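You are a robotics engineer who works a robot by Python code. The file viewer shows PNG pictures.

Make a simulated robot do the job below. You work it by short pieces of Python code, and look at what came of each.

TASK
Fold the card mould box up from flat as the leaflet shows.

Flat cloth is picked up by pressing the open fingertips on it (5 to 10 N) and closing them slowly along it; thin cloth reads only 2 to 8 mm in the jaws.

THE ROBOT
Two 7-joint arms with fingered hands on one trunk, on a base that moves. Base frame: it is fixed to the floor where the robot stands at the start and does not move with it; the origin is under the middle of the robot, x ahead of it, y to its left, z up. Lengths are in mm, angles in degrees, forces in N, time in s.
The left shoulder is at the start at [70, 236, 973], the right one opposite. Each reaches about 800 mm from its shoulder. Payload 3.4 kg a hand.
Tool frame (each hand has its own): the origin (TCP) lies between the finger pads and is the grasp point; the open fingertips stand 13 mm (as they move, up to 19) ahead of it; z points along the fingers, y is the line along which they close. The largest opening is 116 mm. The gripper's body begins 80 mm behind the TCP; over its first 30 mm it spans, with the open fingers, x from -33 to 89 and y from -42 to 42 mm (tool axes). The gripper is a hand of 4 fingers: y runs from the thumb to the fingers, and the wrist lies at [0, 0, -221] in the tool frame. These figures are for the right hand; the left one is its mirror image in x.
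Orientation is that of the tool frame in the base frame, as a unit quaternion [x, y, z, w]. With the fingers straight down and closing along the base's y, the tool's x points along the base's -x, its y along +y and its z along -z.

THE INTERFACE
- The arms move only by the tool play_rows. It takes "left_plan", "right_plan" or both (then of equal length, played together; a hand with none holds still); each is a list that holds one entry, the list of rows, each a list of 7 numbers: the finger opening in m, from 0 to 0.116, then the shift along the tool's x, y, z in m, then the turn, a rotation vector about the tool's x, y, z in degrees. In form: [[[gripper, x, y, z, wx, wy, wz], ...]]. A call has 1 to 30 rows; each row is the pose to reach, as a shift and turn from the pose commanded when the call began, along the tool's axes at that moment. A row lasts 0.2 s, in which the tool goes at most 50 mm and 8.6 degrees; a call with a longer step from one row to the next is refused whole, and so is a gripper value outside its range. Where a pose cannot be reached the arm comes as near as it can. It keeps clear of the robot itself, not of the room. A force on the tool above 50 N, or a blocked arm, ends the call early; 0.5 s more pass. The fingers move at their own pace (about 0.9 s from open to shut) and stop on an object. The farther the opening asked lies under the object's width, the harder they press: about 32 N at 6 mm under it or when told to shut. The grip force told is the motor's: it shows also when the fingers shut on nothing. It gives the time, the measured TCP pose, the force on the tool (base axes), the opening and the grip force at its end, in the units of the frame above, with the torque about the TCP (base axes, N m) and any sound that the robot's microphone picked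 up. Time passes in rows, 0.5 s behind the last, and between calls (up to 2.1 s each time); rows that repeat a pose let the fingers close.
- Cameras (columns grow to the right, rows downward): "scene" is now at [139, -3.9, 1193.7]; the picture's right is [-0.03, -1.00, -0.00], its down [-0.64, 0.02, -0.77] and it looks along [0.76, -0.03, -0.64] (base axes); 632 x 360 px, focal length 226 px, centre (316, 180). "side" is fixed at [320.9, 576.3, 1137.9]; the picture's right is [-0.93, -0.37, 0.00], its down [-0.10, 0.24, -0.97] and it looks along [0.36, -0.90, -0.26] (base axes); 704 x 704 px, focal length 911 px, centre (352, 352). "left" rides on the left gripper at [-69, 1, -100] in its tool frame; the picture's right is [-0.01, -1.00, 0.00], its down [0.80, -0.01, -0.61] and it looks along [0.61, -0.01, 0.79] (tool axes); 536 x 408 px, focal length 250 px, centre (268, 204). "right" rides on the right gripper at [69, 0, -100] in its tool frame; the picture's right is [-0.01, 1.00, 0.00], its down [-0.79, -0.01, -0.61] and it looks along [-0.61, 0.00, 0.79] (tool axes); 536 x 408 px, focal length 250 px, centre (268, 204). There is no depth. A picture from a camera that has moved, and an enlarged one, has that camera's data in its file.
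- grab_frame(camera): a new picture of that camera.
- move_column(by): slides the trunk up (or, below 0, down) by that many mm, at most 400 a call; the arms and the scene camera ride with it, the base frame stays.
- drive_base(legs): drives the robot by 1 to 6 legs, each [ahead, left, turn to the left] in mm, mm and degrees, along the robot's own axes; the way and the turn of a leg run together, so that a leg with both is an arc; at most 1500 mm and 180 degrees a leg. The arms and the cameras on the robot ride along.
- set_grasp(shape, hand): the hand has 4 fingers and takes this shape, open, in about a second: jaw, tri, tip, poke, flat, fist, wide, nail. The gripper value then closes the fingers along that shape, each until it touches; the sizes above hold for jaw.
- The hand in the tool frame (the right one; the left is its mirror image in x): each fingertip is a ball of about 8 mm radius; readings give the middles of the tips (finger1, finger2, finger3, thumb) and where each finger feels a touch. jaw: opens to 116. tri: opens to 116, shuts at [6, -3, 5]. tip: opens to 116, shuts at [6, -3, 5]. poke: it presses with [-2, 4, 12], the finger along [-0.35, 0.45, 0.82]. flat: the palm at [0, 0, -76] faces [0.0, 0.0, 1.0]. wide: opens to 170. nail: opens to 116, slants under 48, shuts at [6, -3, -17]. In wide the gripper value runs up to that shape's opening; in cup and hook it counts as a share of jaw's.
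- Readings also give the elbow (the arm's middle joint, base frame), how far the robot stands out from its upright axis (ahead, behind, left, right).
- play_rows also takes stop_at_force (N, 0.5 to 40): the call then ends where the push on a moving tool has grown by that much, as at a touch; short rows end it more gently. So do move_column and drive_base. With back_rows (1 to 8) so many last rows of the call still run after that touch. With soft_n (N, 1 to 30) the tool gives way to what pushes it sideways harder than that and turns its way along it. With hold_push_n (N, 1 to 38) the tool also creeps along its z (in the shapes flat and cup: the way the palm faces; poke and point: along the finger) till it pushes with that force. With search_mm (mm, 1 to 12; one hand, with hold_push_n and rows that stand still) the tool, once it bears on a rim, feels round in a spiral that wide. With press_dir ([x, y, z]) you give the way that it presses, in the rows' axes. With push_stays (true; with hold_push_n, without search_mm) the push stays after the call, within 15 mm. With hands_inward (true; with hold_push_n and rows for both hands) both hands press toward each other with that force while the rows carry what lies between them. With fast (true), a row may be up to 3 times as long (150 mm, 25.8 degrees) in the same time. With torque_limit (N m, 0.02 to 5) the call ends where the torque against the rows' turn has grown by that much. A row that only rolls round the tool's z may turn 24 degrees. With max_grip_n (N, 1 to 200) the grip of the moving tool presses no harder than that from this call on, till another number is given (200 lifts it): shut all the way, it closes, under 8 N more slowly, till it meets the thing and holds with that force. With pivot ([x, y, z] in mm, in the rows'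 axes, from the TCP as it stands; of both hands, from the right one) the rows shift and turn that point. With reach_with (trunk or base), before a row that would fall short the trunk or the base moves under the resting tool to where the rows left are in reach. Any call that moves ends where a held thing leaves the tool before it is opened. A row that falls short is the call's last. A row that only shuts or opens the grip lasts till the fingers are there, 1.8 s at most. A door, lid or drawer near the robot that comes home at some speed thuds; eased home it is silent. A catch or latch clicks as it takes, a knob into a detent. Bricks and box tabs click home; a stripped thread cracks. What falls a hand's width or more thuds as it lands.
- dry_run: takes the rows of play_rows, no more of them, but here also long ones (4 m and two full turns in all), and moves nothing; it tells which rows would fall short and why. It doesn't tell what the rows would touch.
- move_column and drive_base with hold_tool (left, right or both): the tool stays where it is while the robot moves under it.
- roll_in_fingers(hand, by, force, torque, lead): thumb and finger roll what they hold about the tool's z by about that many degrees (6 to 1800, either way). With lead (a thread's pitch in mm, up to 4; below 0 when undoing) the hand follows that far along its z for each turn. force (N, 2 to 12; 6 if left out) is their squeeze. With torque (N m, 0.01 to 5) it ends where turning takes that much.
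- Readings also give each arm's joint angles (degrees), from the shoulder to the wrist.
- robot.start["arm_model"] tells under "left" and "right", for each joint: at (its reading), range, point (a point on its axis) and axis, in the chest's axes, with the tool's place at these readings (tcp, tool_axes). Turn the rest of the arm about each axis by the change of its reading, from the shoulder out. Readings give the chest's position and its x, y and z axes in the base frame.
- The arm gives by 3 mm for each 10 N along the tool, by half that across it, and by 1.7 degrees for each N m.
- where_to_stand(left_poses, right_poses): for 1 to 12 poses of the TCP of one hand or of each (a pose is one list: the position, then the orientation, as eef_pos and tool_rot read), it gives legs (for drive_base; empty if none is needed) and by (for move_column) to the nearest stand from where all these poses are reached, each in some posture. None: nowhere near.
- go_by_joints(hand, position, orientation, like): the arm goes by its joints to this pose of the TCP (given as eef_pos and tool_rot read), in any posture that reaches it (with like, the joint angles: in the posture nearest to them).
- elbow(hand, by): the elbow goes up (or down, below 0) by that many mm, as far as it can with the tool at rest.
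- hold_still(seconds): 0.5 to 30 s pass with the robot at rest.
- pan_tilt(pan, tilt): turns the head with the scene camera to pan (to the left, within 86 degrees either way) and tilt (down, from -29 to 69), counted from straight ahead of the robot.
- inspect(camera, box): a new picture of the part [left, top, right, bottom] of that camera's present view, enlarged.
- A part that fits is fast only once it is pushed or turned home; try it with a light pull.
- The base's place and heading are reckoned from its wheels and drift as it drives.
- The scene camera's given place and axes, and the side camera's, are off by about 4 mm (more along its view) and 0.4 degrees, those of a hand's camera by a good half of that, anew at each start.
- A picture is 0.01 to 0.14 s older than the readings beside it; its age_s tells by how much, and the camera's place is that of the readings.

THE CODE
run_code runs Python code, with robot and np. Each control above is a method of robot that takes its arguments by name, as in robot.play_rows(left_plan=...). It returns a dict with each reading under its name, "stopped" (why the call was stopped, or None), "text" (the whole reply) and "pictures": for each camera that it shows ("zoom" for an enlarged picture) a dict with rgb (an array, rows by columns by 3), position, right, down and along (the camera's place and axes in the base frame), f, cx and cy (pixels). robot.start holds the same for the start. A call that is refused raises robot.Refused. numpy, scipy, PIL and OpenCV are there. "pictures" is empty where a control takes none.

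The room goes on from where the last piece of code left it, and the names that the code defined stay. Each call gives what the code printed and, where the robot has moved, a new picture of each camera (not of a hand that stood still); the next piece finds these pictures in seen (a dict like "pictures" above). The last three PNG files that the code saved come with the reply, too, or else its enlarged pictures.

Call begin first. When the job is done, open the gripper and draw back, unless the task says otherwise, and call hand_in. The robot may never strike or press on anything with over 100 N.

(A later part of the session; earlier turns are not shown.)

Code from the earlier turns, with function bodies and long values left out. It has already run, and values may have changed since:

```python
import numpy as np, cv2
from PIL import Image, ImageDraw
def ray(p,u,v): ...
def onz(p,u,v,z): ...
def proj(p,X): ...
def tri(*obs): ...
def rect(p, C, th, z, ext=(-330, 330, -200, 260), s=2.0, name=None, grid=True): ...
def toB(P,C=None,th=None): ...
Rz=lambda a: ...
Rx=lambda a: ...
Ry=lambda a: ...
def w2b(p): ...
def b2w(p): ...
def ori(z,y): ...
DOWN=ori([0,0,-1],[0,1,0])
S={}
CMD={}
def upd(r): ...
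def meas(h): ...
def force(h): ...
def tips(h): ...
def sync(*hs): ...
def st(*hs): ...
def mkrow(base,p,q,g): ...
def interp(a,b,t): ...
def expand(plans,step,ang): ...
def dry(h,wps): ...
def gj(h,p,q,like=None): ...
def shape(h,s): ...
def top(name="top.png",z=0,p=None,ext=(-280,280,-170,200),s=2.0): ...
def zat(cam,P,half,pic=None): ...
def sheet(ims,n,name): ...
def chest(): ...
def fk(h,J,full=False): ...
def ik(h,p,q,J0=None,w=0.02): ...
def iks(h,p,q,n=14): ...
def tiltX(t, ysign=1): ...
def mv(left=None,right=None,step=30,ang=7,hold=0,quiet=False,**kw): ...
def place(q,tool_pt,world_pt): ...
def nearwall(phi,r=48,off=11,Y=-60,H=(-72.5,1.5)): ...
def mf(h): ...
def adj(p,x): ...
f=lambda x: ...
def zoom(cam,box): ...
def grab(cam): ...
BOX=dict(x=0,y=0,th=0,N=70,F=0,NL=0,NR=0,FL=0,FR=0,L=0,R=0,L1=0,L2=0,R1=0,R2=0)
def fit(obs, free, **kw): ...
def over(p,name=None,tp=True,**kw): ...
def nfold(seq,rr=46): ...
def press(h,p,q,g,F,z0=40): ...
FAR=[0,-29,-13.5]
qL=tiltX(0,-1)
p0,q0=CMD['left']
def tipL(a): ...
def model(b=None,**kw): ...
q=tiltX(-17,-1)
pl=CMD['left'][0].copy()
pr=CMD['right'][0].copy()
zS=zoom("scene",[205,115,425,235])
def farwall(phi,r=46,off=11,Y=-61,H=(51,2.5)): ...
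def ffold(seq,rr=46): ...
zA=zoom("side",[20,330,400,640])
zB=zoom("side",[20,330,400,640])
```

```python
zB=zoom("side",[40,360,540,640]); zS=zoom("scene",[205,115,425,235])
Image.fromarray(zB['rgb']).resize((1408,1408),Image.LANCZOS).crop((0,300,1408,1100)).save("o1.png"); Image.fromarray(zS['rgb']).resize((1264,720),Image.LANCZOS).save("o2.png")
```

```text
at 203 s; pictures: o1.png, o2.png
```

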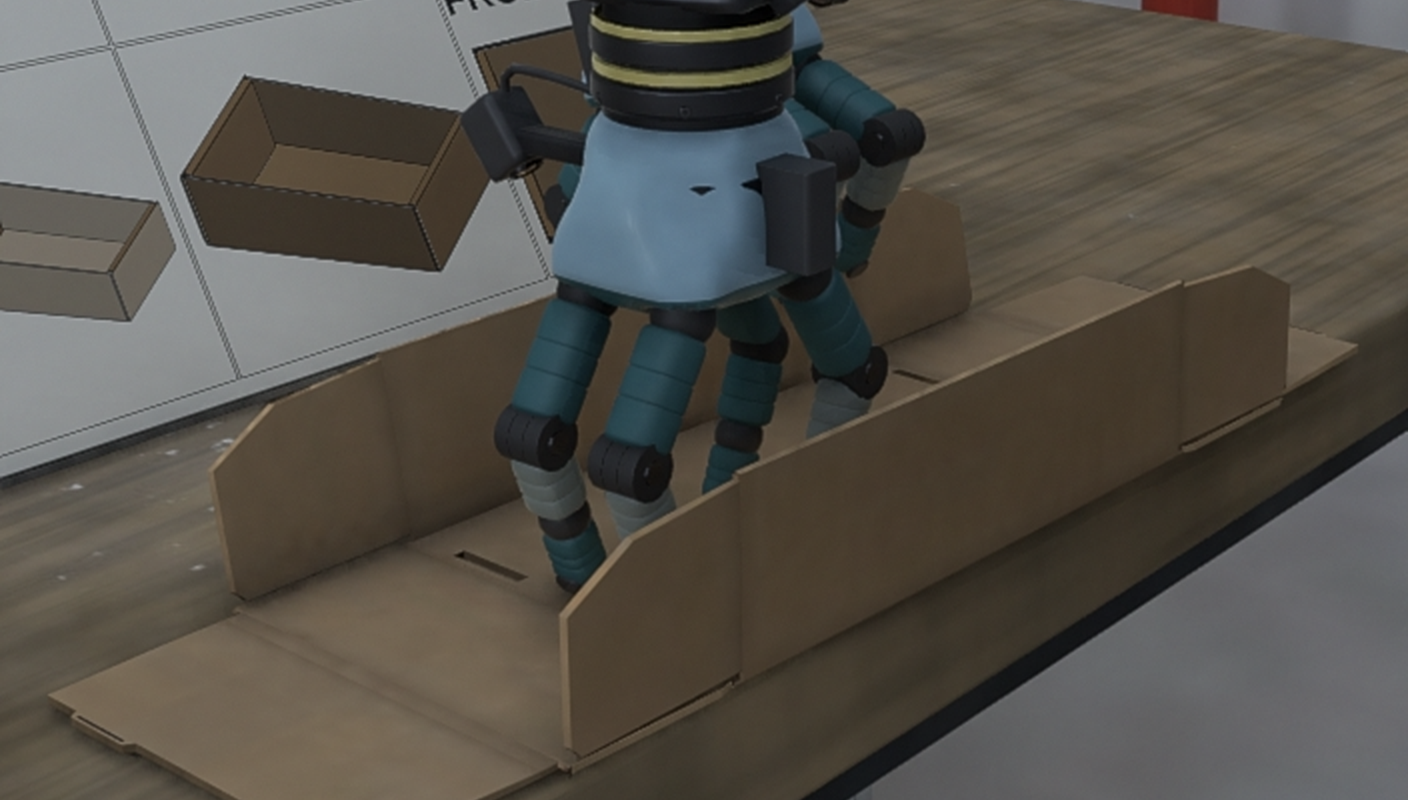

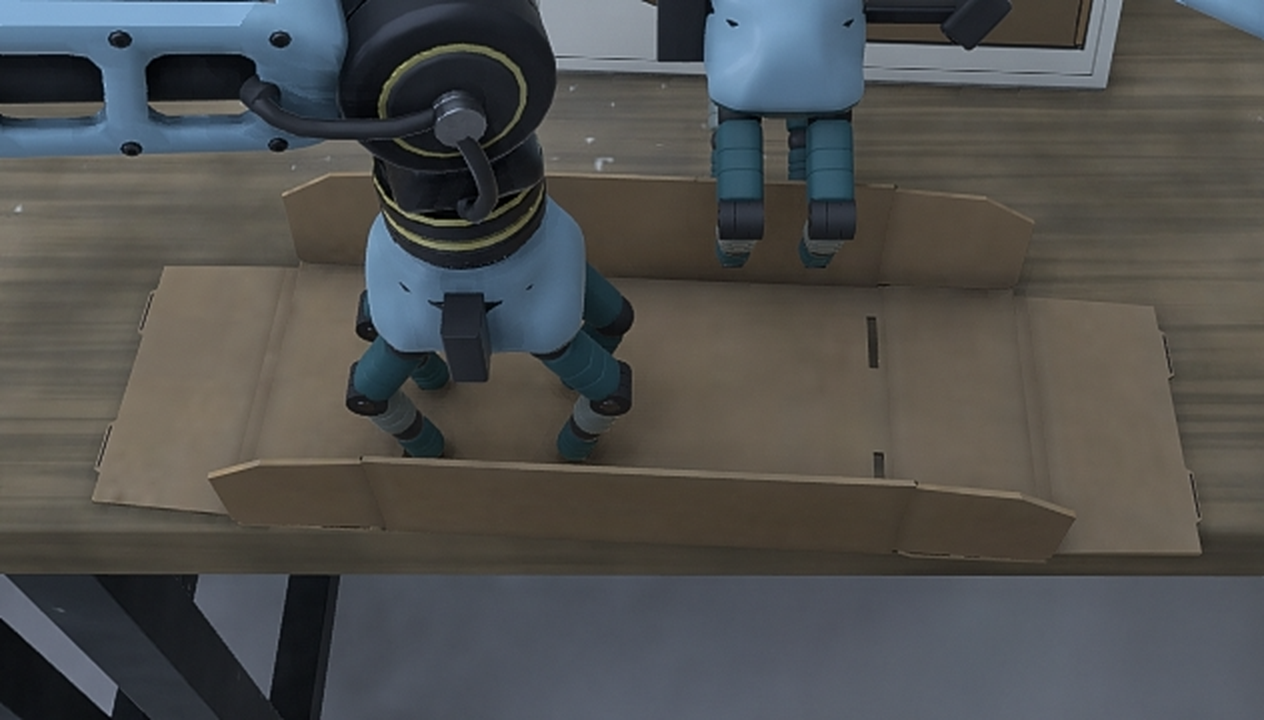

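```python
sd=lambda u,v:(u/2,(v+300)/2); sc=lambda u,v:(u/2,v/2)
obs=[(zB,'L2',2,*sd(50,694)),(zB,'R2',3,*sd(1356,346)),(zB,'R2',2,*sd(1083,277)),(zB,'N',2,*sd(735,476)),(zB,'N',1,*sd(1180,282)),(zB,'F',2,*sd(379,356)),(zB,'FL',3,*sd(215,470))]
fit(obs,['x','y','th','N','F'],F=88)
obs2=[(zS,'L2',2,*sc(163,266)),(zS,'L2',3,*sc(92,499)),(zS,'R2',2,*sc(1154,307)),(zS,'R2',3,*sc(1201,553)),(zS,'N',2,*sc(362,457)),(zS,'N',1,*sc(916,481)),(zS,'F',1,*sc(895,186))]
fit(obs2,['x','y','th','N','F'],F=88)
a=fit(obs+obs2,['x','y','th','N','F'],F=88); BOX.update(a)
```

```text
{'x': np.float64(-32.2), 'y': np.float64(-4.2), 'th': np.float64(-2.8), 'N': np.float64(91.1), 'F': np.float64(81.4)} res 2.3
{'x': np.float64(-33.8), 'y': np.float64(-3.2), 'th': np.float64(-2.7), 'N': np.float64(91.5), 'F': np.float64(80.0)} res 1.4
{'x': np.float64(-33.2), 'y': np.float64(-3.4), 'th': np.float64(-2.8), 'N': np.float64(91.4), 'F': np.float64(81.0)} res 3.6
at 203 s; pictures: none, as the robot has not moved
```

```python
r=mv(left=[(None,None,50)],hold=4,hold_push_n=28,push_stays=True,quiet=True)
def ffold(seq,rr=46,H=(40.5,2.5)):
    for phi in seq:
        q=Rz(-2.8)*tiltX(-np.interp(phi,[30,90,135],[17,17,8]),-1)
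        r=mv(right=[(place(q,FAR,farwall(phi,r=rr,H=H)),q,48)],step=5,hold=2,quiet=True)
        print(phi,mf('right'),mf('left'),bool(r.get('right_touch')),tips('right')[3])
ffold([90,110,128,140],rr=47)
zA=zoom("side",[20,330,400,640])
ffold([115,90,70])
zB=zoom("side",[20,330,400,640])
sheet([over(zA,tp=False,F=130),over(zB,tp=False,F=88)],2,"o.png")
```

```text
90 [ 1.   0.4 -0.4] [-1.1  0.6 28.9] True [ 50.48 -80.99  49.27]
110 [ 3.1  0.7 -0.8] [-1.5  1.  29.2] True [ 31.86 -79.82  50.73]
128 [5.  0.6 0.2] [-2.1  1.1 29. ] True [ 18.94 -82.54  45.5 ]
140 [6.3 0.2 2.5] [-2.6  1.5 29. ] True [  9.28 -80.41  42.93]
115 [ 0.8 -0.4  1.5] [-0.9  1.5 28.8] True [ 27.41 -80.27  48.52]
90 [-0.  -0.1  0.1] [-0.4 -1.6 28. ] False [ 47.79 -80.63  47.75]
70 [-0.1 -0.  -0.1] [-0.9 -1.9 27.4] False [ 61.48 -81.35  41.03]
at 218 s; pictures: scene, right, side, o.png
```

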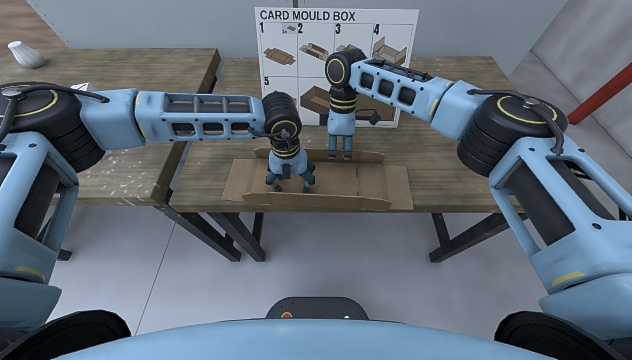

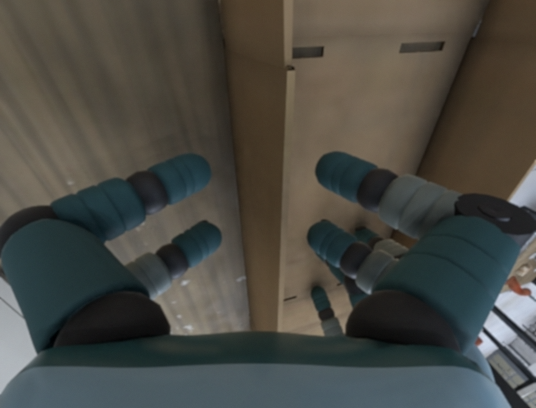

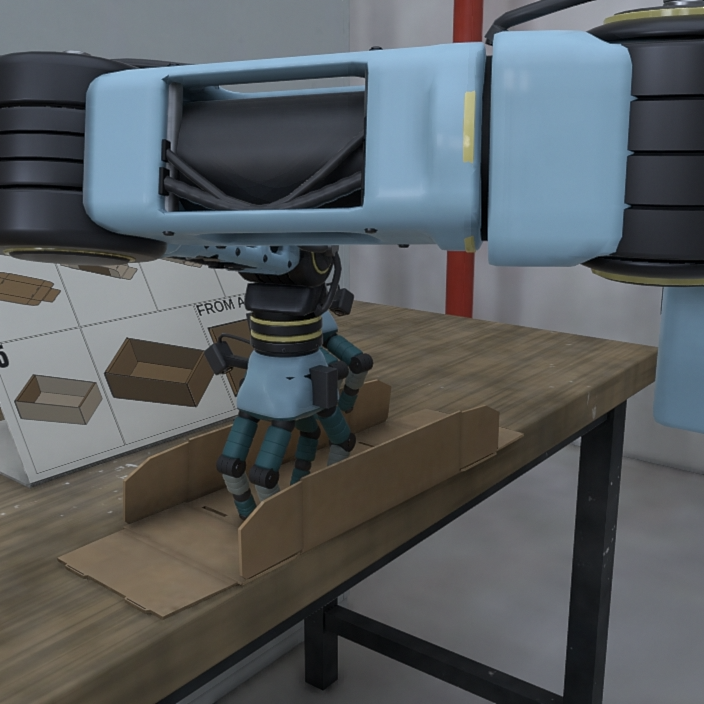

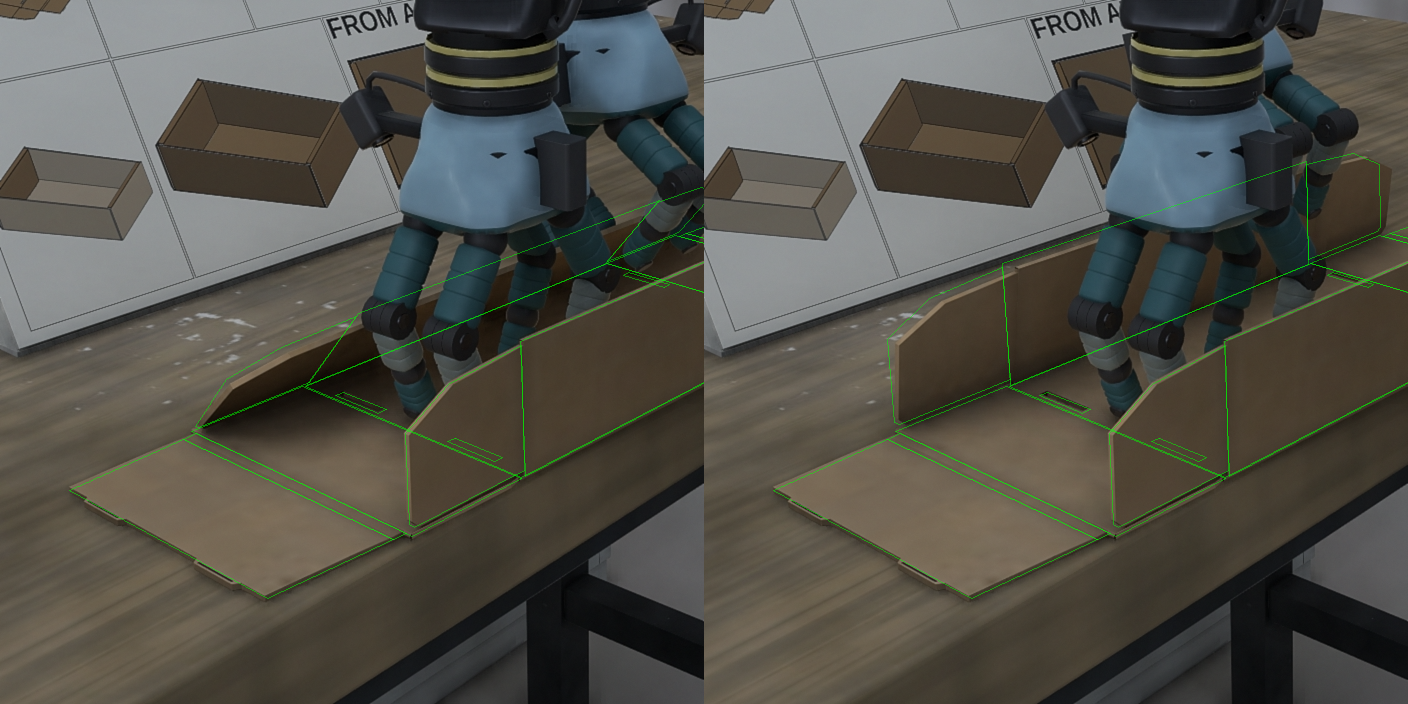

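```python
BOX.update(F=94)
q=CMD['right'][1]
mv(right=[(place(q,FAR,[55,-61,55]),q,48),(place(q,FAR,[55,-65,110]),q,48),([-38,-185,130],Rz(-3)*tiltX(0,-1),48)],step=15,quiet=True)
sync('right'); shape('right','wide')
WT_={}
for g in (170,150,130,110,90,70,50,30,170):
    mv(right=[(None,None,g)],hold=3,quiet=True); t=np.array(S['right_fingertips']); WT_[g]=(np.abs(t[:,1]).mean(),t[:,2].mean()); print(g,S['right_opening'],np.round(WT_[g],1))
zB=zoom("side",[40,360,540,640]); zS=zoom("scene",[205,115,425,235])
over(zB,"o1.png"); over(zS,"o2.png"); over(grab('right'),"o3.png")
```

```text
170 169.3 [ 94.2 -13.1]
150 149.0 [82.6 -6.1]
130 127.8 [72.8  1.2]
110 109.0 [63.1  4.6]
90 90.6 [52.7  5.4]
70 70.1 [43.1  4.9]
50 49.9 [33.   4.8]
30 30.5 [22.8  4.2]
170 167.5 [ 93.  -12.6]
at 239 s; pictures: scene, right, side, o1.png, o2.png, o3.png
```

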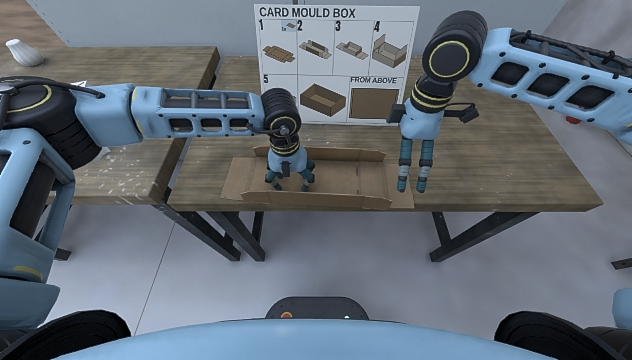

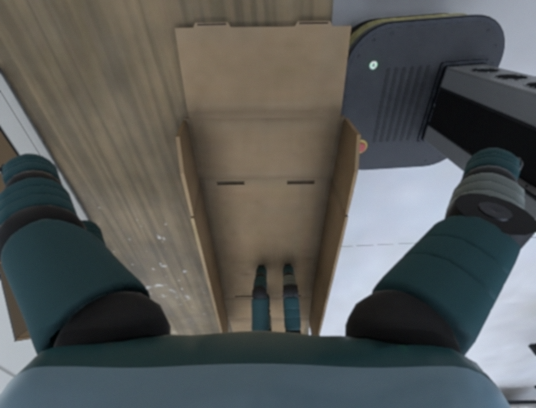

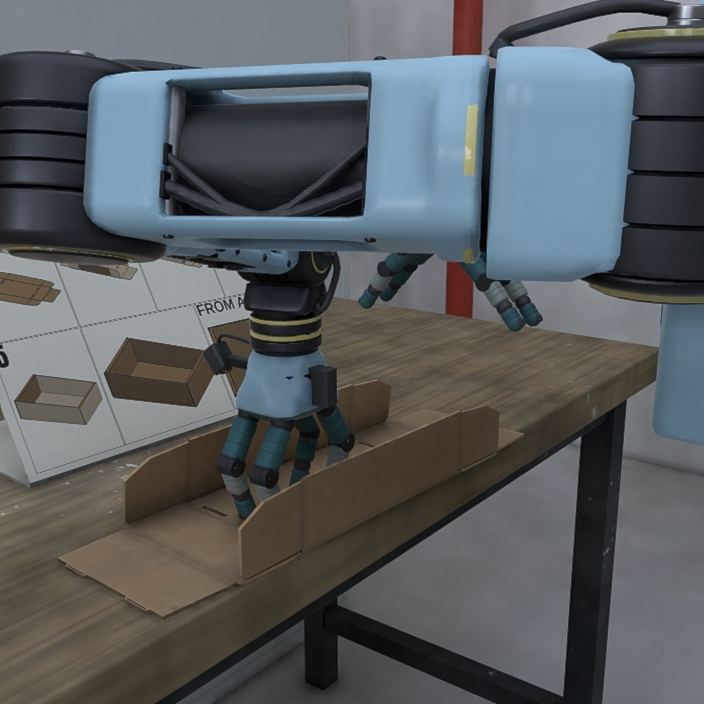

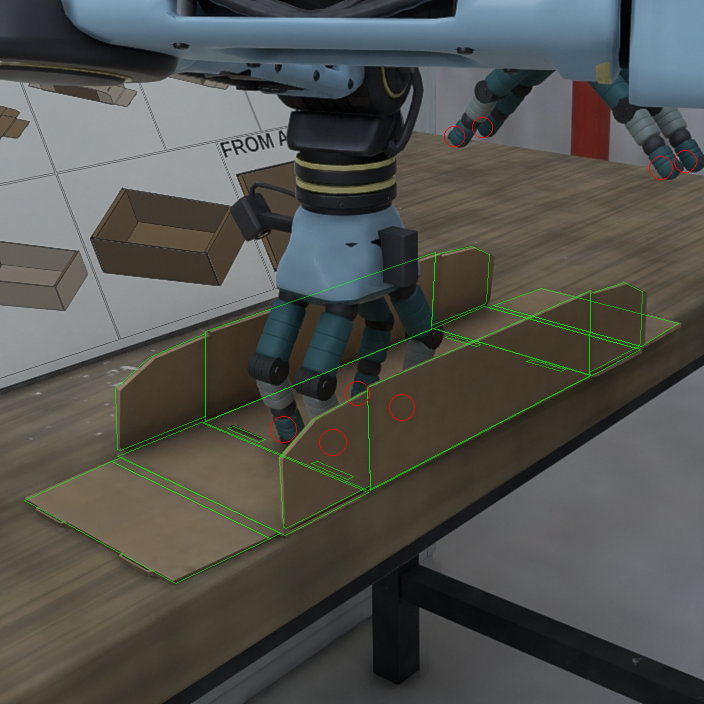

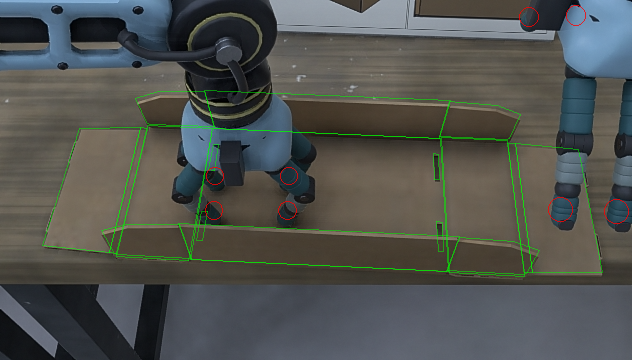

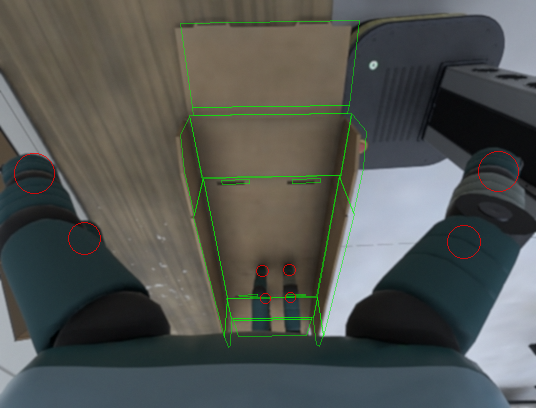

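```python
OFF=np.array([3.5,-1,0])
def bp(x,y,z): return np.array([BOX['x'],BOX['y'],0])+Rz(BOX['th']).apply([x,y,z])+OFF
gs=sorted(WT_); 
def tipz(g): return np.interp(g,gs,[WT_[k][1] for k in gs])
def earpose(psi,sy,r=42,off=11,z=None):
    a=np.radians(psi); X=72.5-r*np.sin(a)+off*np.cos(a); Y=111.5+r*np.cos(a)+off*np.sin(a)
    g=float(np.interp(X,[WT_[k][0] for k in gs],gs))
    if z is None: z=np.interp(psi,[0,20,45],[55,48,32])
    return (bp(0,sy*(Y+19),z+tipz(g)),Rz(BOX['th'])*tiltX(0,-1),g)
sync('right')
q=Rz(BOX['th'])*tiltX(0,-1)
mv(right=[(bp(0,-172.5,90),q,170),(bp(0,-172.5,43),q,170)],step=10,hold=1)
Image.fromarray(grab('right')['rgb']).save("o1.png")
def efold(h,seq,sy,**k):
    for psi in seq:
        r=mv(**{h:[earpose(psi,sy,**k)]},step=5,hold=2,quiet=True)
        print(psi,mf('right'),mf('left'),S[h+'_opening'],S[h+'_grip_force'],r.get(h+'_touch'))
efold('right',[0,15,30,45,60],-1)
zoom("side",[300,330,540,560]);
```

```text
>> left_still pressing with: 28 | left_touch: [[-16.5, 37.2, 13.9], [17.8, 36.6, 12.6], [17.5, -38.1, 13.1], [-18.8, -37.7, 12.1]] | right joints allow a turn about the tool's z of: [290.0, -50.0]
right p [ -38.2 -178.1   42.1] z [ 0.   -0.01 -1.  ] y [-1.    0.05 -0.01] F [-0.  -1.   0.1] open 167.5 grip 0.1 J [87, 50, -96, 112, 84, -83, -115]
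0 [-0.1 -0.1  0.1] [-0.1 -0.7 27.6] 152.5 0.2 None
15 [-0.2 -0.4  0.9] [ 0.3  0.1 28.4] 127.9 0.0 None
30 [-0.3 -1.   4.1] [ 0.3  0.6 29.2] 105.4 0.1 [None, [-21.3, 56.1, -13.4], [-20.4, -55.1, -12.6], None]
45 [-0.8 -4.9  7.9] [ 0.2  0.9 29. ] 85.0 0.0 [None, [-20.6, 52.6, 3.9], [-19.6, -51.4, 5.2], None]
60 [ -2.1 -18.7  11.1] [ 1.7  5.2 29.9] 71.6 0.0 [None, [-20.6, 47.0, 5.8], [-19.8, -46.5, 7.0], None]
at 250 s; pictures: scene, right, side, o1.png
```

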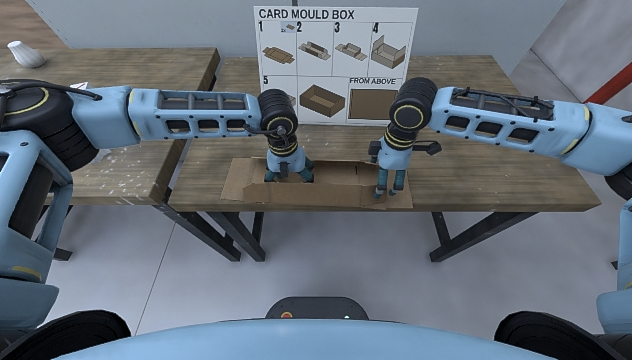

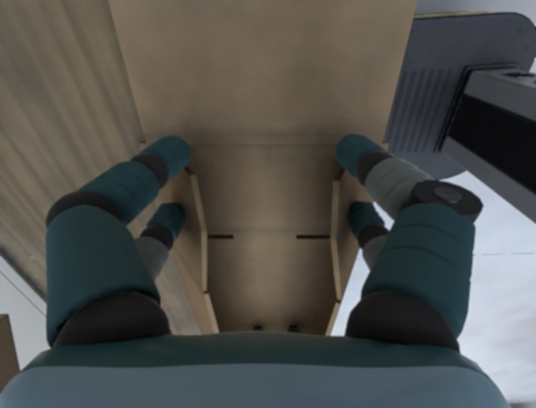

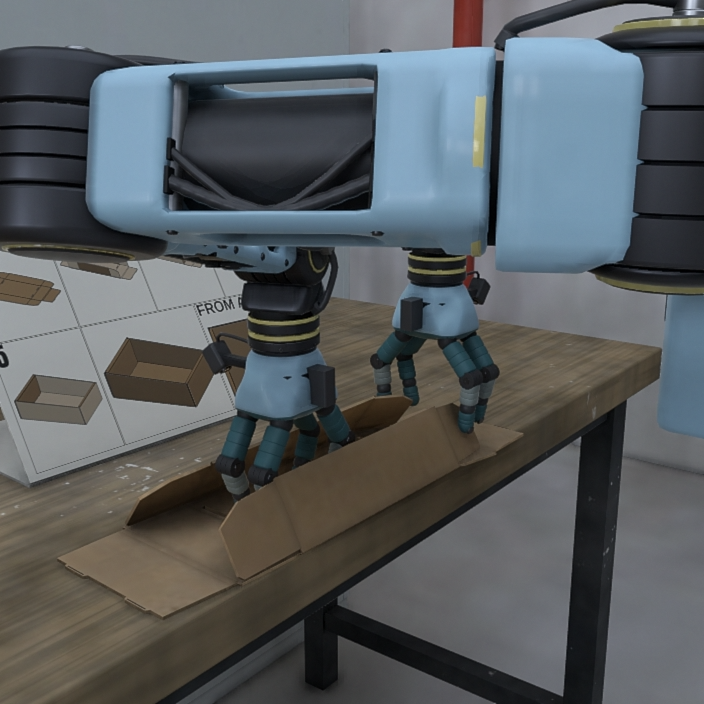

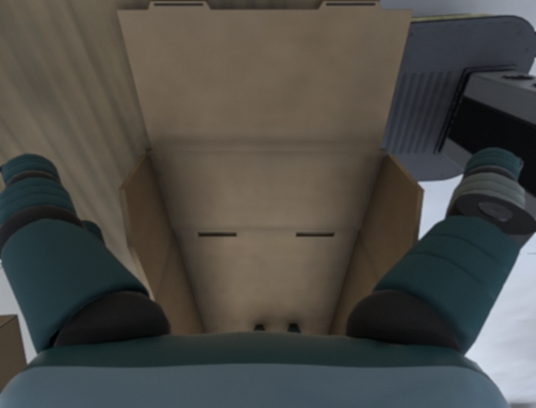

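```python
zA=zoom("side",[40,360,540,640])
efold('right',[45,30,15,0],-1)
mv(right=[(bp(0,-172.5,45),q,170)],hold=3,quiet=True)
zB=zoom("side",[40,360,540,640]); zS=zoom("scene",[205,115,425,235])
sheet([over(zA,tp=False,N=120,F=120),over(zB,tp=False)],2,"o.png"); over(zS,"o2.png")
```

```text
45 [-2.7 -7.3 10.8] [ 1.7  4.1 29.1] 86.9 0.2 [None, [-19.9, 47.4, 6.3], [-19.9, -45.9, 8.1], None]
30 [-2.3  2.2  1.1] [-0.2  2.5 28.6] 106.9 0.1 [None, [-19.8, 53.4, 7.0], [-20.4, -53.3, 7.2], None]
15 [-0.2 -0.2 -0.2] [-0.1  0.3 27.2] 130.0 0.0 None
0 [ 0.  -0.3 -0.2] [ 0.4 -0.3 27.7] 151.1 0.0 None
at 256 s; pictures: scene, right, side, o.png, o2.png
```

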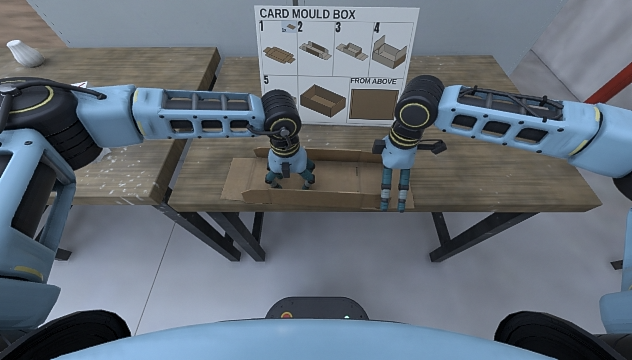

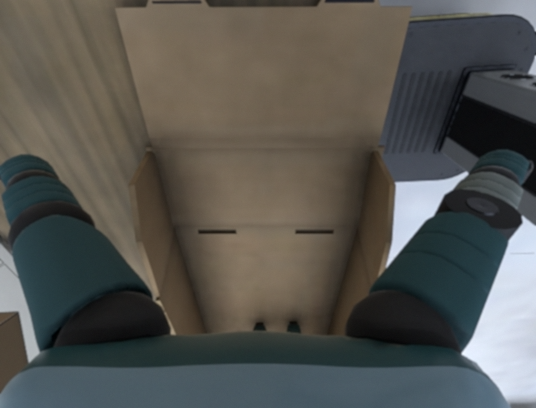

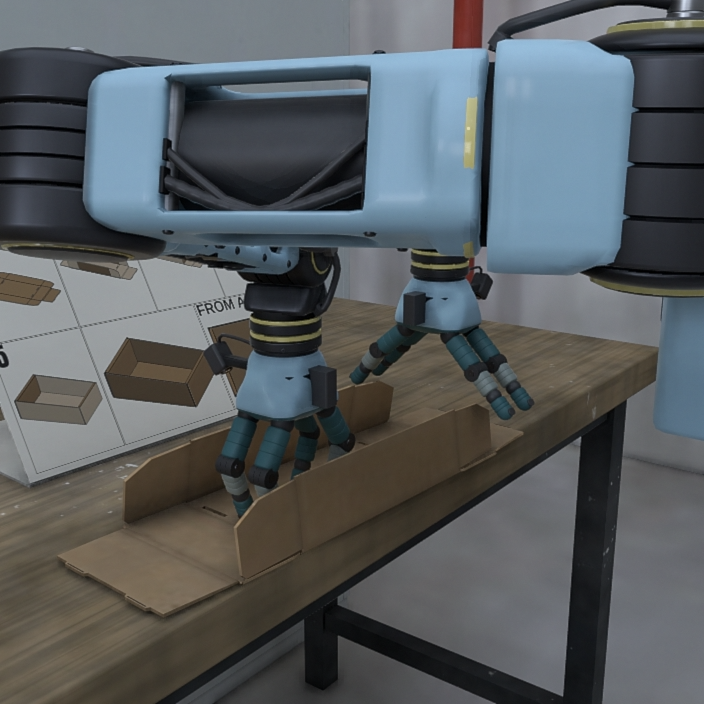

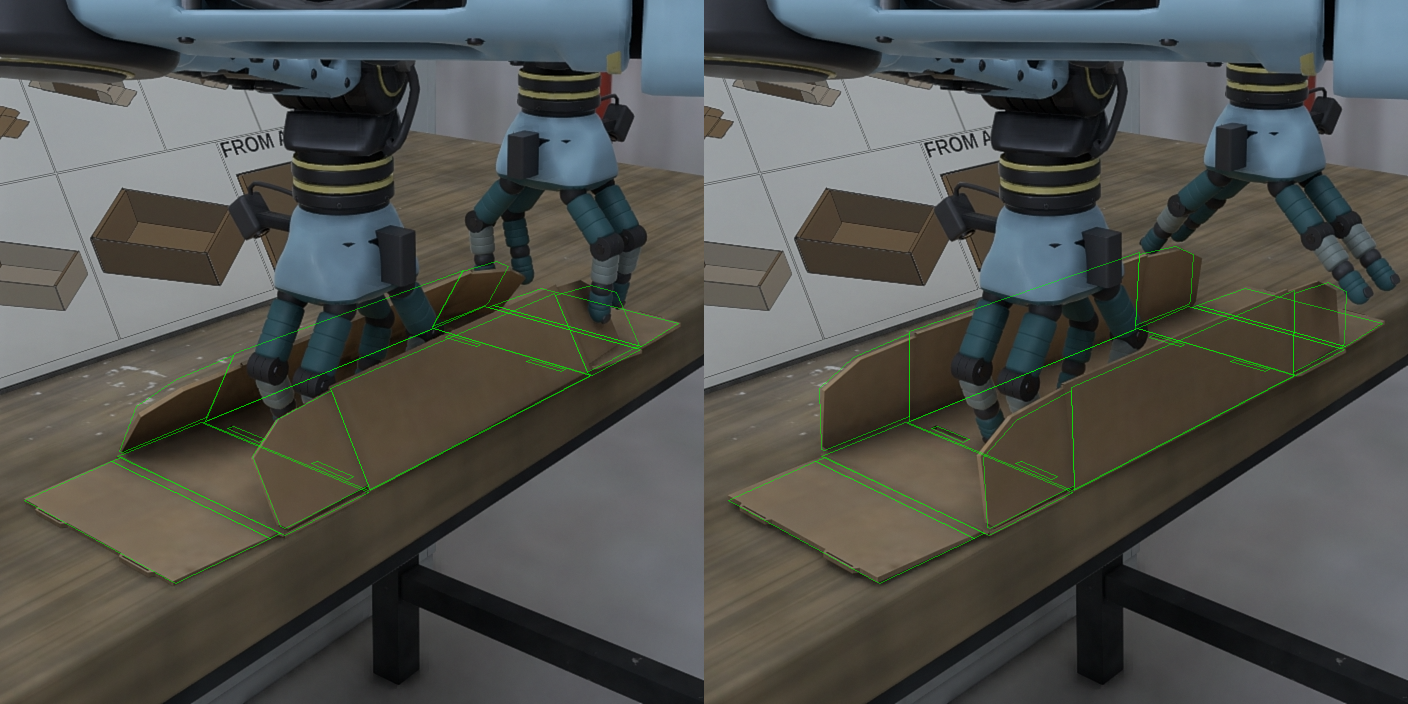

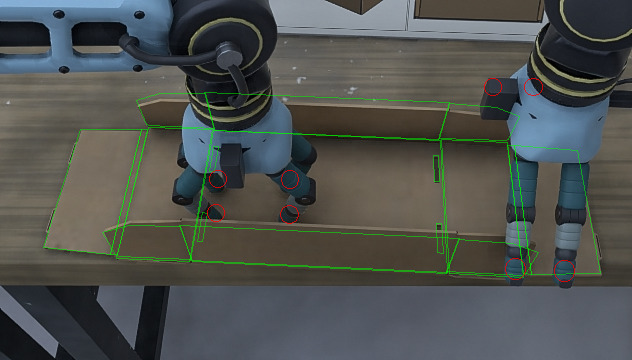

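```python
BOX.update(N=95,F=95,x=-33.5,th=-3)
mv(right=[(bp(0,-180,100),q,170)],step=15,quiet=True)
sync('left')
qL=Rz(BOX['th'])*tiltX(0,-1)
mv(left=[([-36,62,40],DOWN,50),([-33,55,105],DOWN,50)],step=15,quiet=True); sync('left')
mv(left=[(bp(0,40,105),qL,50)],step=15,quiet=True); sync('left')
mv(left=[(bp(0,40,24),qL,50)],step=12,quiet=True); sync('left')
over(grab('left'),"o1.png")
mv(left=[(None,None,90)],hold=3)
mv(left=[(None,None,106)],hold=3)
over(zoom("side",[40,360,540,640]),"o2.png",N=90,F=90)
```

```text
!! lag left 9.585148768362483
  >> left_mean force: [0.14, -0.15, -0.08] | right_mean force: [0.08, 0.01, 0.17] | left joints allow a turn about the tool's z of: [240.0, -100.0]
left p [-27.9  36.7  24.8] z [ 0.01  0.   -1.  ] y [-1.    0.05 -0.01] F [ 0.2  0.5 -0.2] open 91.1 grip 0.0 J [92, 22, -106, 96, -90, 75, 71]
  >> left_mean force: [0.23, 0.03, -0.28] | left_touch: [-, [19.0, 68.2, 4.4], -, -] | right_mean force: [0.13, 0.27, 0.0] | left joints allow a turn about the tool's z of: [240.0, -100.0]
left p [-27.8  36.6  24.8] z [ 0.01  0.   -1.  ] y [-1.    0.05 -0.01] F [ 0.1 -0.6  0.9] open 107.2 grip 0.0 J [92, 22, -106, 96, -90, 75, 71]
at 267 s; pictures: scene, right, left, side, o1.png, o2.png
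```

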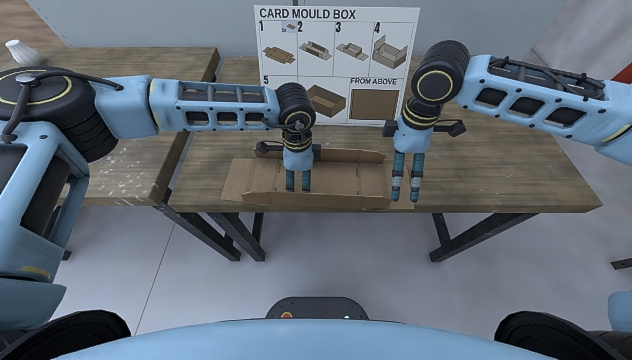

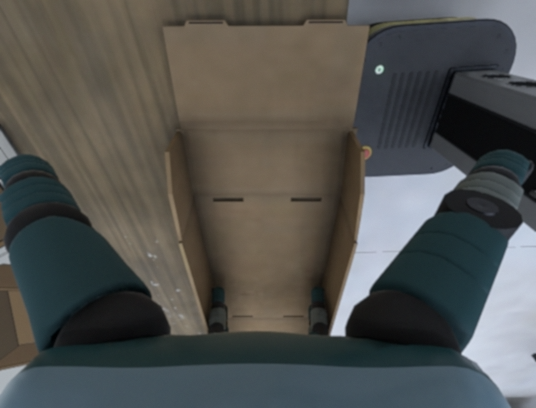

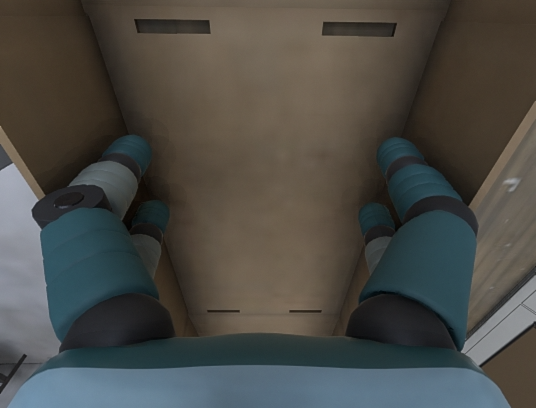

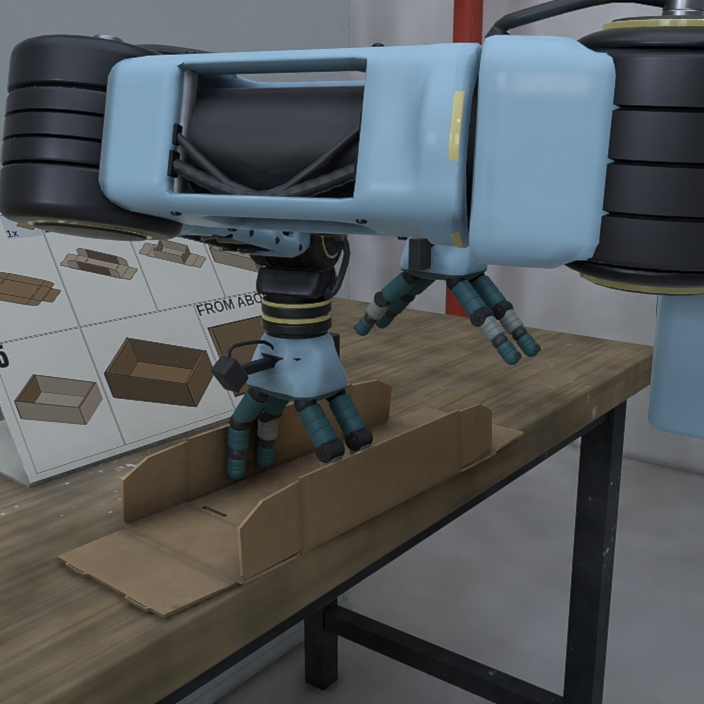

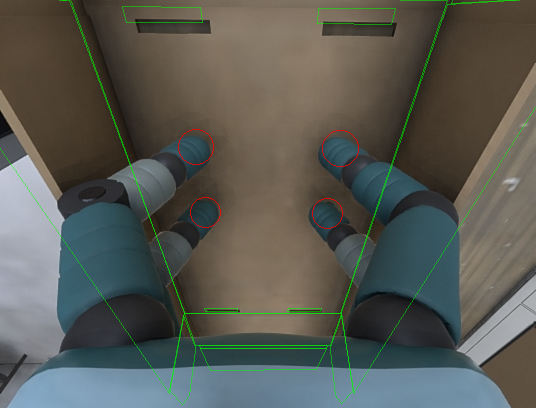

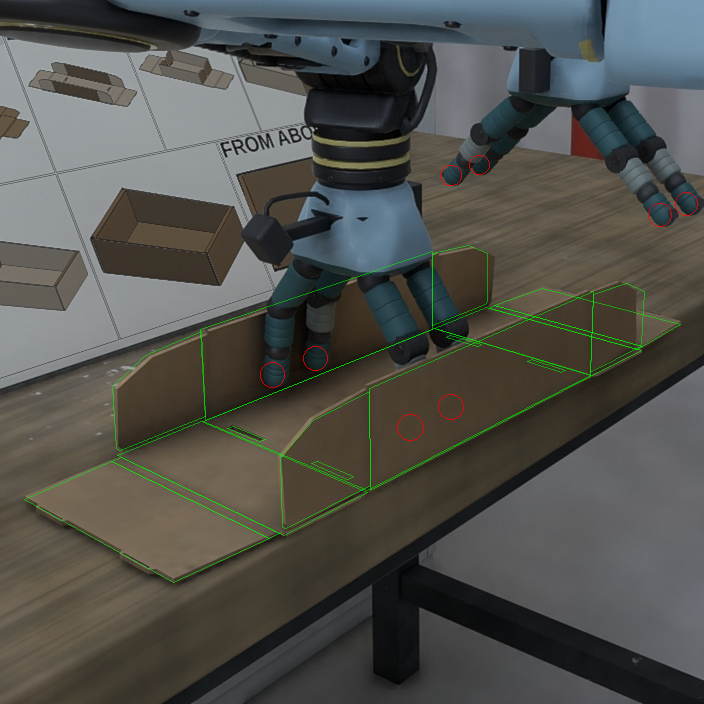

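```python
p=CMD['left'][0].copy()
mv(left=[([p[0],p[1],8],None,106)],step=2,stop_at_force=4,quiet=True)
mv(left=[(None,None,110)],hold=4)
r=mv(left=[(None,None,110)],hold=5,hold_push_n=25,push_stays=True)
print(S['left_fingertips'])
over(zoom("side",[80,400,340,620]),"o2.png",N=90,F=90,tp=False); over(zoom("right",[140,100,400,340]),"o3.png",N=90,F=90,x=BOX['x']+4.5,tp=False)
```

```text
STOPPED stopped in row 8 (left hand): the force on the tool changed by as much as was asked; the commanded pose now lies on the row's line, as far along as the tool got
  >> left_mean force: [-0.63, 0.13, 5.33] | left_touch: [[-17.8, 57.1, 14.2], [18.8, 54.7, 14.9], [18.8, -55.4, 14.1], [-18.9, -55.8, 14.5]] | right_mean force: [-0.15, 0.01, 0.04] | left joints allow a turn about the tool's z of: [240.0, -100.0]
left p [-28.2  35.4  17.3] z [-0.  0. -1.] y [-1.    0.05  0.  ] F [-1.9 -0.1  7.2] open 107.8 grip 2.6 J [91, 21, -106, 95, -91, 74, 71]
  >> left_mean force: [3.12, -0.46, 19.44] | left_still pressing with: 25 | left_touch: [[-16.6, 62.1, 13.0], [18.5, 60.4, 12.9], [19.9, -62.8, 12.1], [-19.0, -64.3, 9.1]] | right_mean force: [-0.11, -0.01, 0.09] | left joints allow a turn about the tool's z of: [240.0, -100.0]
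left p [-25.5  36.2  15.5] z [-0.    0.01 -1.  ] y [-1.    0.06  0.  ] F [ 3.5  0.9 25.6] open 108.7 grip 0.4 J [91, 21, -106, 94, -90, 75, 70]
[[-18.9, 56.4, 7.2], [19.2, 60.1, 6.0], [19.3, -58.1, 5.6], [-18.9, -61.0, 5.0]]
at 273 s; pictures: scene, left, side, o2.png, o3.png
```

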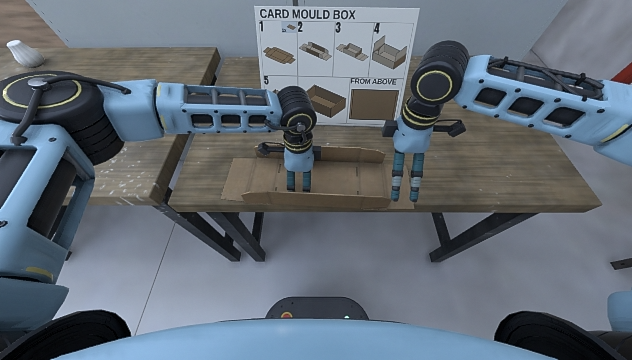

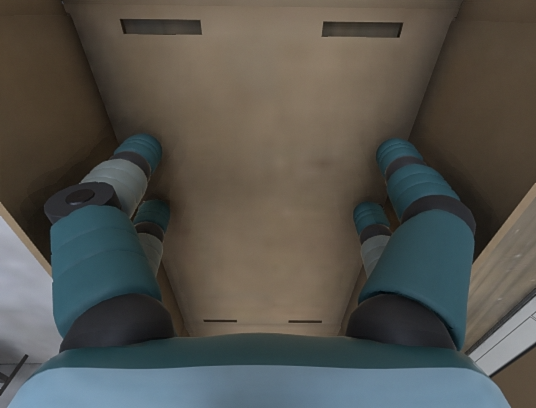

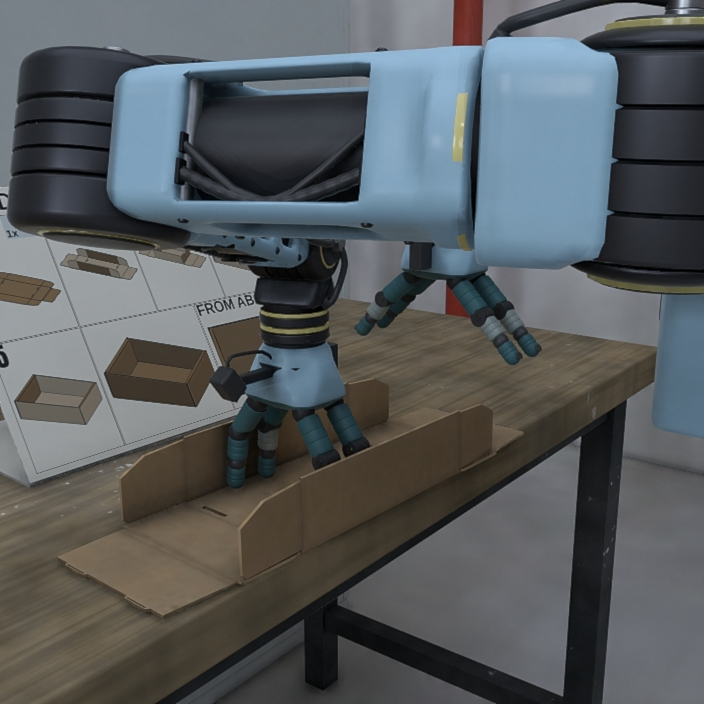

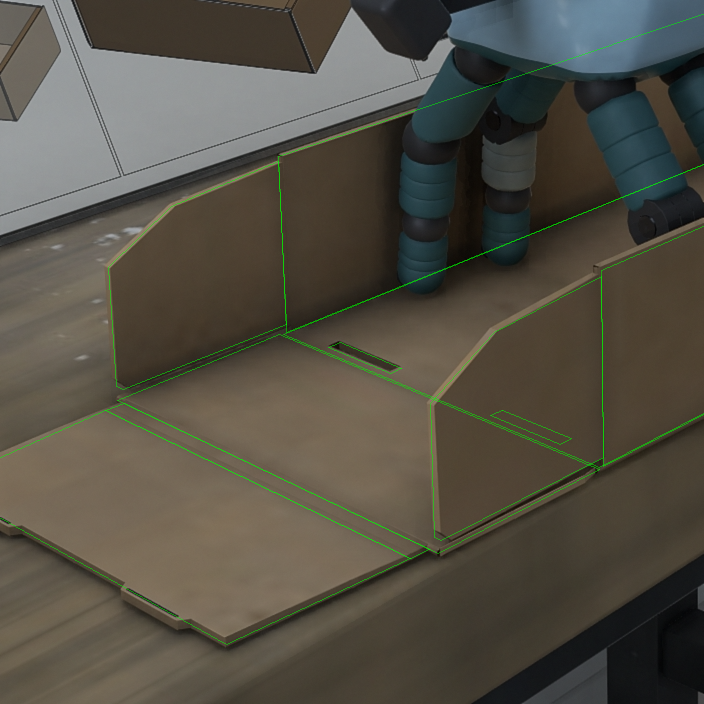

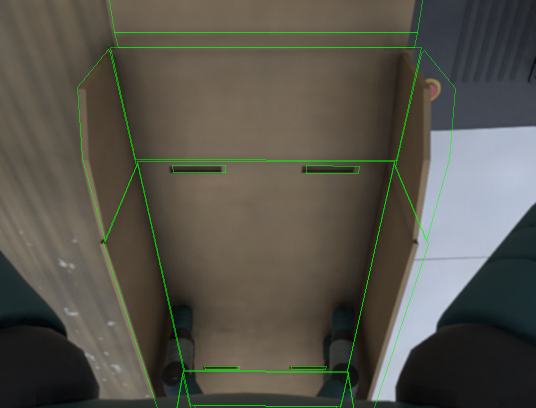

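```python
sync('left'); p=CMD['left'][0].copy()
mv(left=[([p[0]-3,p[1],32],qL,110)],step=4,hold=2,quiet=True); sync('left')
mv(left=[([-28.5,36,24],qL,116)],hold=4); print(S['left_fingertips'])
mv(left=[([-28.5,36,8],qL,116)],step=2,stop_at_force=4,quiet=True)
r=mv(left=[(None,None,116)],hold=5,hold_push_n=25,push_stays=True)
print(S['left_fingertips'])
over(zoom("side",[80,400,340,620]),"o2.png",N=90,F=90,tp=False); over(zoom("right",[140,100,400,340]),"o3.png",N=90,F=90,x=BOX['x']+4.5,tp=False)
```

```text
!! lag left 9.97861013301015
  >> left_mean force: [0.12, 0.03, -0.54] | left_touch: [[-19.0, 72.5, 9.8], [18.1, 71.2, 10.5], [16.1, -73.1, 10.3], [-21.7, -72.5, 10.8]] | right_mean force: [0.13, -0.21, 0.02] | left joints allow a turn about the tool's z of: [240.0, -100.0]
left p [-27.7  37.3  24.9] z [-0.   -0.01 -1.  ] y [-1.    0.05  0.  ] F [ 1.4  0.2 -0.4] open 114.8 grip 0.0 J [92, 22, -105, 96, -90, 75, 72]
[[-18.8, 65.3, 4.9], [19.3, 65.1, 4.9], [19.0, -65.0, 5.1], [-19.0, -64.7, 4.9]]
STOPPED stopped in row 3 (left hand): the force on the tool changed by as much as was asked; the commanded pose now lies on the row's line, as far along as the tool got
  >> left_mean force: [0.0, 0.41, 14.15] | left_still pressing with: 25 | left_touch: [[-20.6, 68.2, 12.0], [18.4, 70.0, 12.5], [19.3, -71.1, 10.9], [-18.0, -71.3, 10.3]] | right_mean force: [0.2, -0.1, -0.1] | left joints allow a turn about the tool's z of: [240.0, -100.0]
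left p [-28.   36.3  16. ] z [ 0.   -0.01 -1.  ] y [-1.    0.04 -0.  ] F [-0.2  1.8 22.7] open 115.6 grip 0.1 J [90, 21, -106, 95, -91, 74, 71]
[[-18.7, 63.8, 5.4], [19.0, 63.3, 5.6], [19.3, -64.1, 4.8], [-19.3, -63.6, 5.6]]
at 280 s; pictures: scene, left, side, o2.png, o3.png
```

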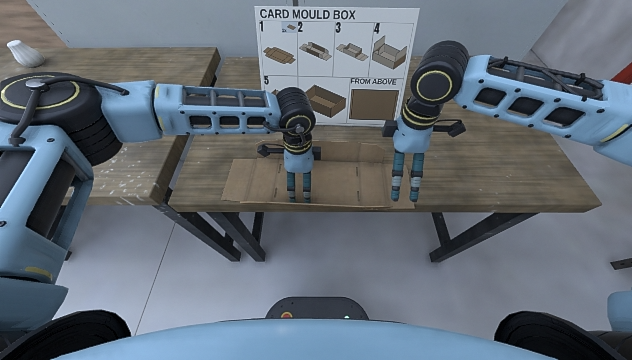

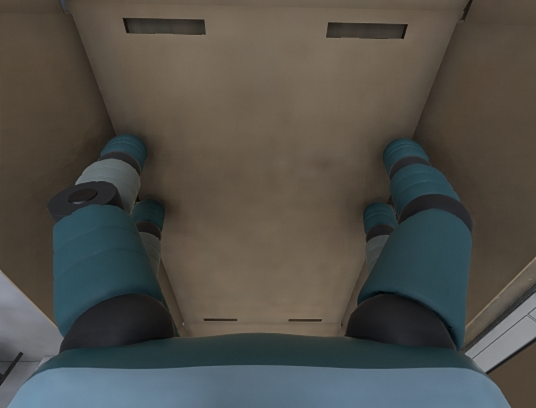

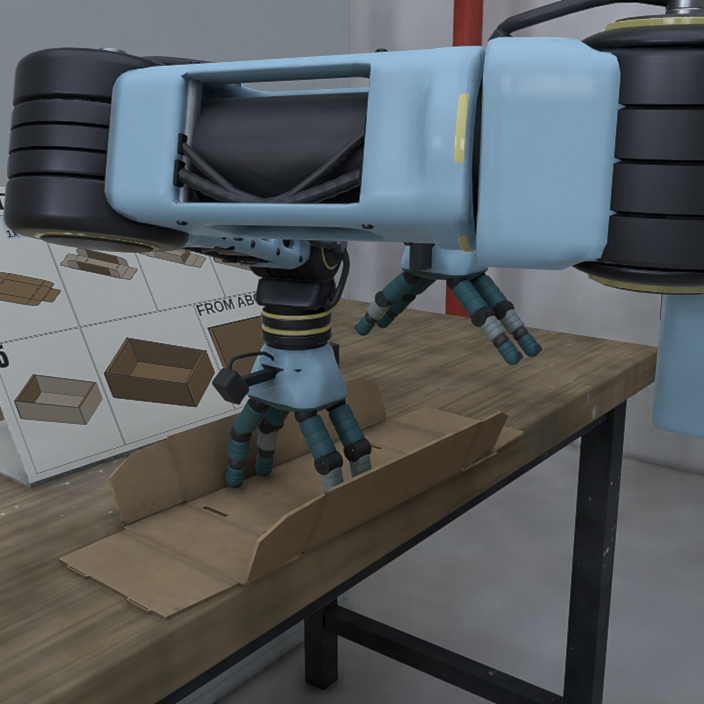

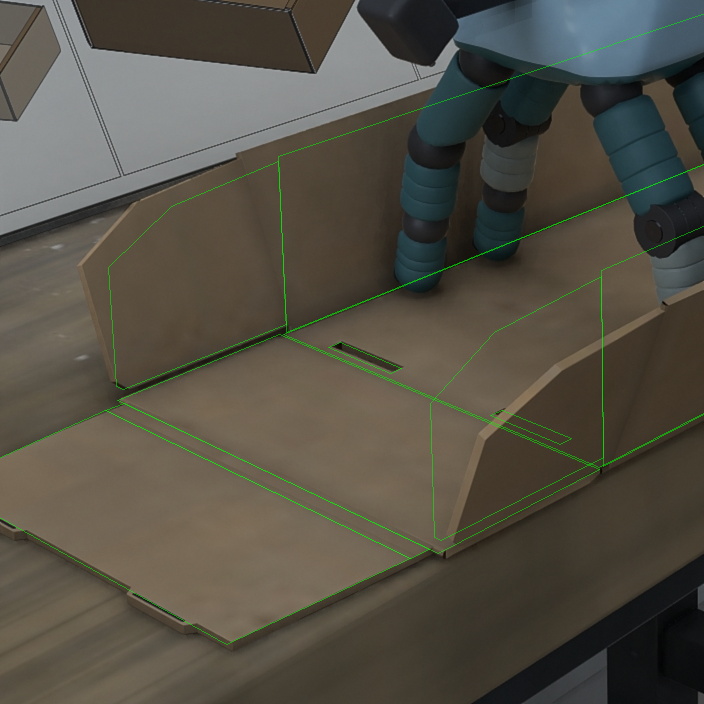

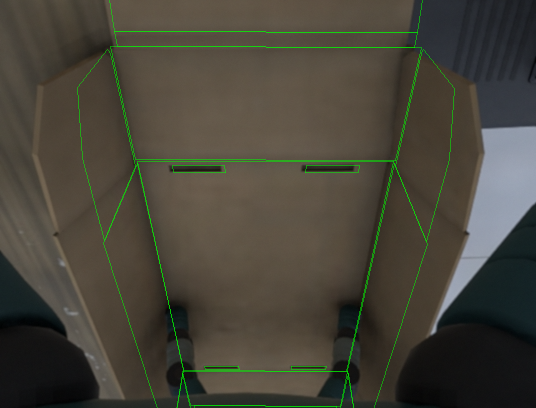

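```python
sync('left')
mv(left=[([-28,36.3,30],qL,100)],step=5,hold=3,quiet=True); sync('left')
mv(left=[([-28,36.3,24],qL,109)],hold=4); print(S['left_fingertips'])
mv(left=[([-28,36.3,8],qL,109)],step=2,stop_at_force=4,quiet=True)
r=mv(left=[(None,None,109)],hold=5,hold_push_n=25,push_stays=True)
print(S['left_fingertips'])
over(zoom("side",[80,400,340,620]),"o2.png",N=90,F=90,tp=False); over(zoom("right",[140,100,400,340]),"o3.png",N=90,F=90,x=BOX['x']+4.5,tp=False)
```

```text
STOPPED stopped in row 5 (left hand): the held thing left the tool; the commanded pose is now the measured one
  >> left_mean force: [0.16, 0.0, -0.03] | right_mean force: [-0.04, -0.22, -0.07] | left joints allow a turn about the tool's z of: [240.0, -100.0]
left p [-27.3  36.7  24.9] z [ 0.  0. -1.] y [-1.    0.05 -0.  ] F [-0.3 -0.2 -0.3] open 109.7 grip 0.1 J [92, 22, -105, 96, -90, 76, 71]
[[-19.5, 62.4, 5.4], [19.1, 62.2, 5.4], [19.1, -62.6, 4.4], [-18.9, -61.9, 4.4]]
STOPPED stopped in row 7 (left hand): the force on the tool changed by as much as was asked; the commanded pose now lies on the row's line, as far along as the tool got
  >> left_mean force: [1.25, 0.79, 17.95] | left_still pressing with: 25 | left_touch: [[-18.7, 66.2, 9.7], [19.7, 66.7, 10.5], [18.5, -64.1, 11.4], [-18.6, -65.2, 10.8]] | right_mean force: [0.28, -0.15, 0.06] | left joints allow a turn about the tool's z of: [240.0, -100.0]
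left p [-26.6  36.1  14.2] z [ 0.  0. -1.] y [-1.    0.06 -0.  ] F [ 0.5  1.6 26. ] open 108.8 grip 0.2 J [90, 21, -106, 94, -91, 75, 70]
[[-19.5, 62.4, 5.4], [19.3, 63.1, 4.2], [18.8, -63.1, 4.6], [-18.9, -63.7, 4.8]]
at 286 s; pictures: scene, left, side, o2.png, o3.png
```

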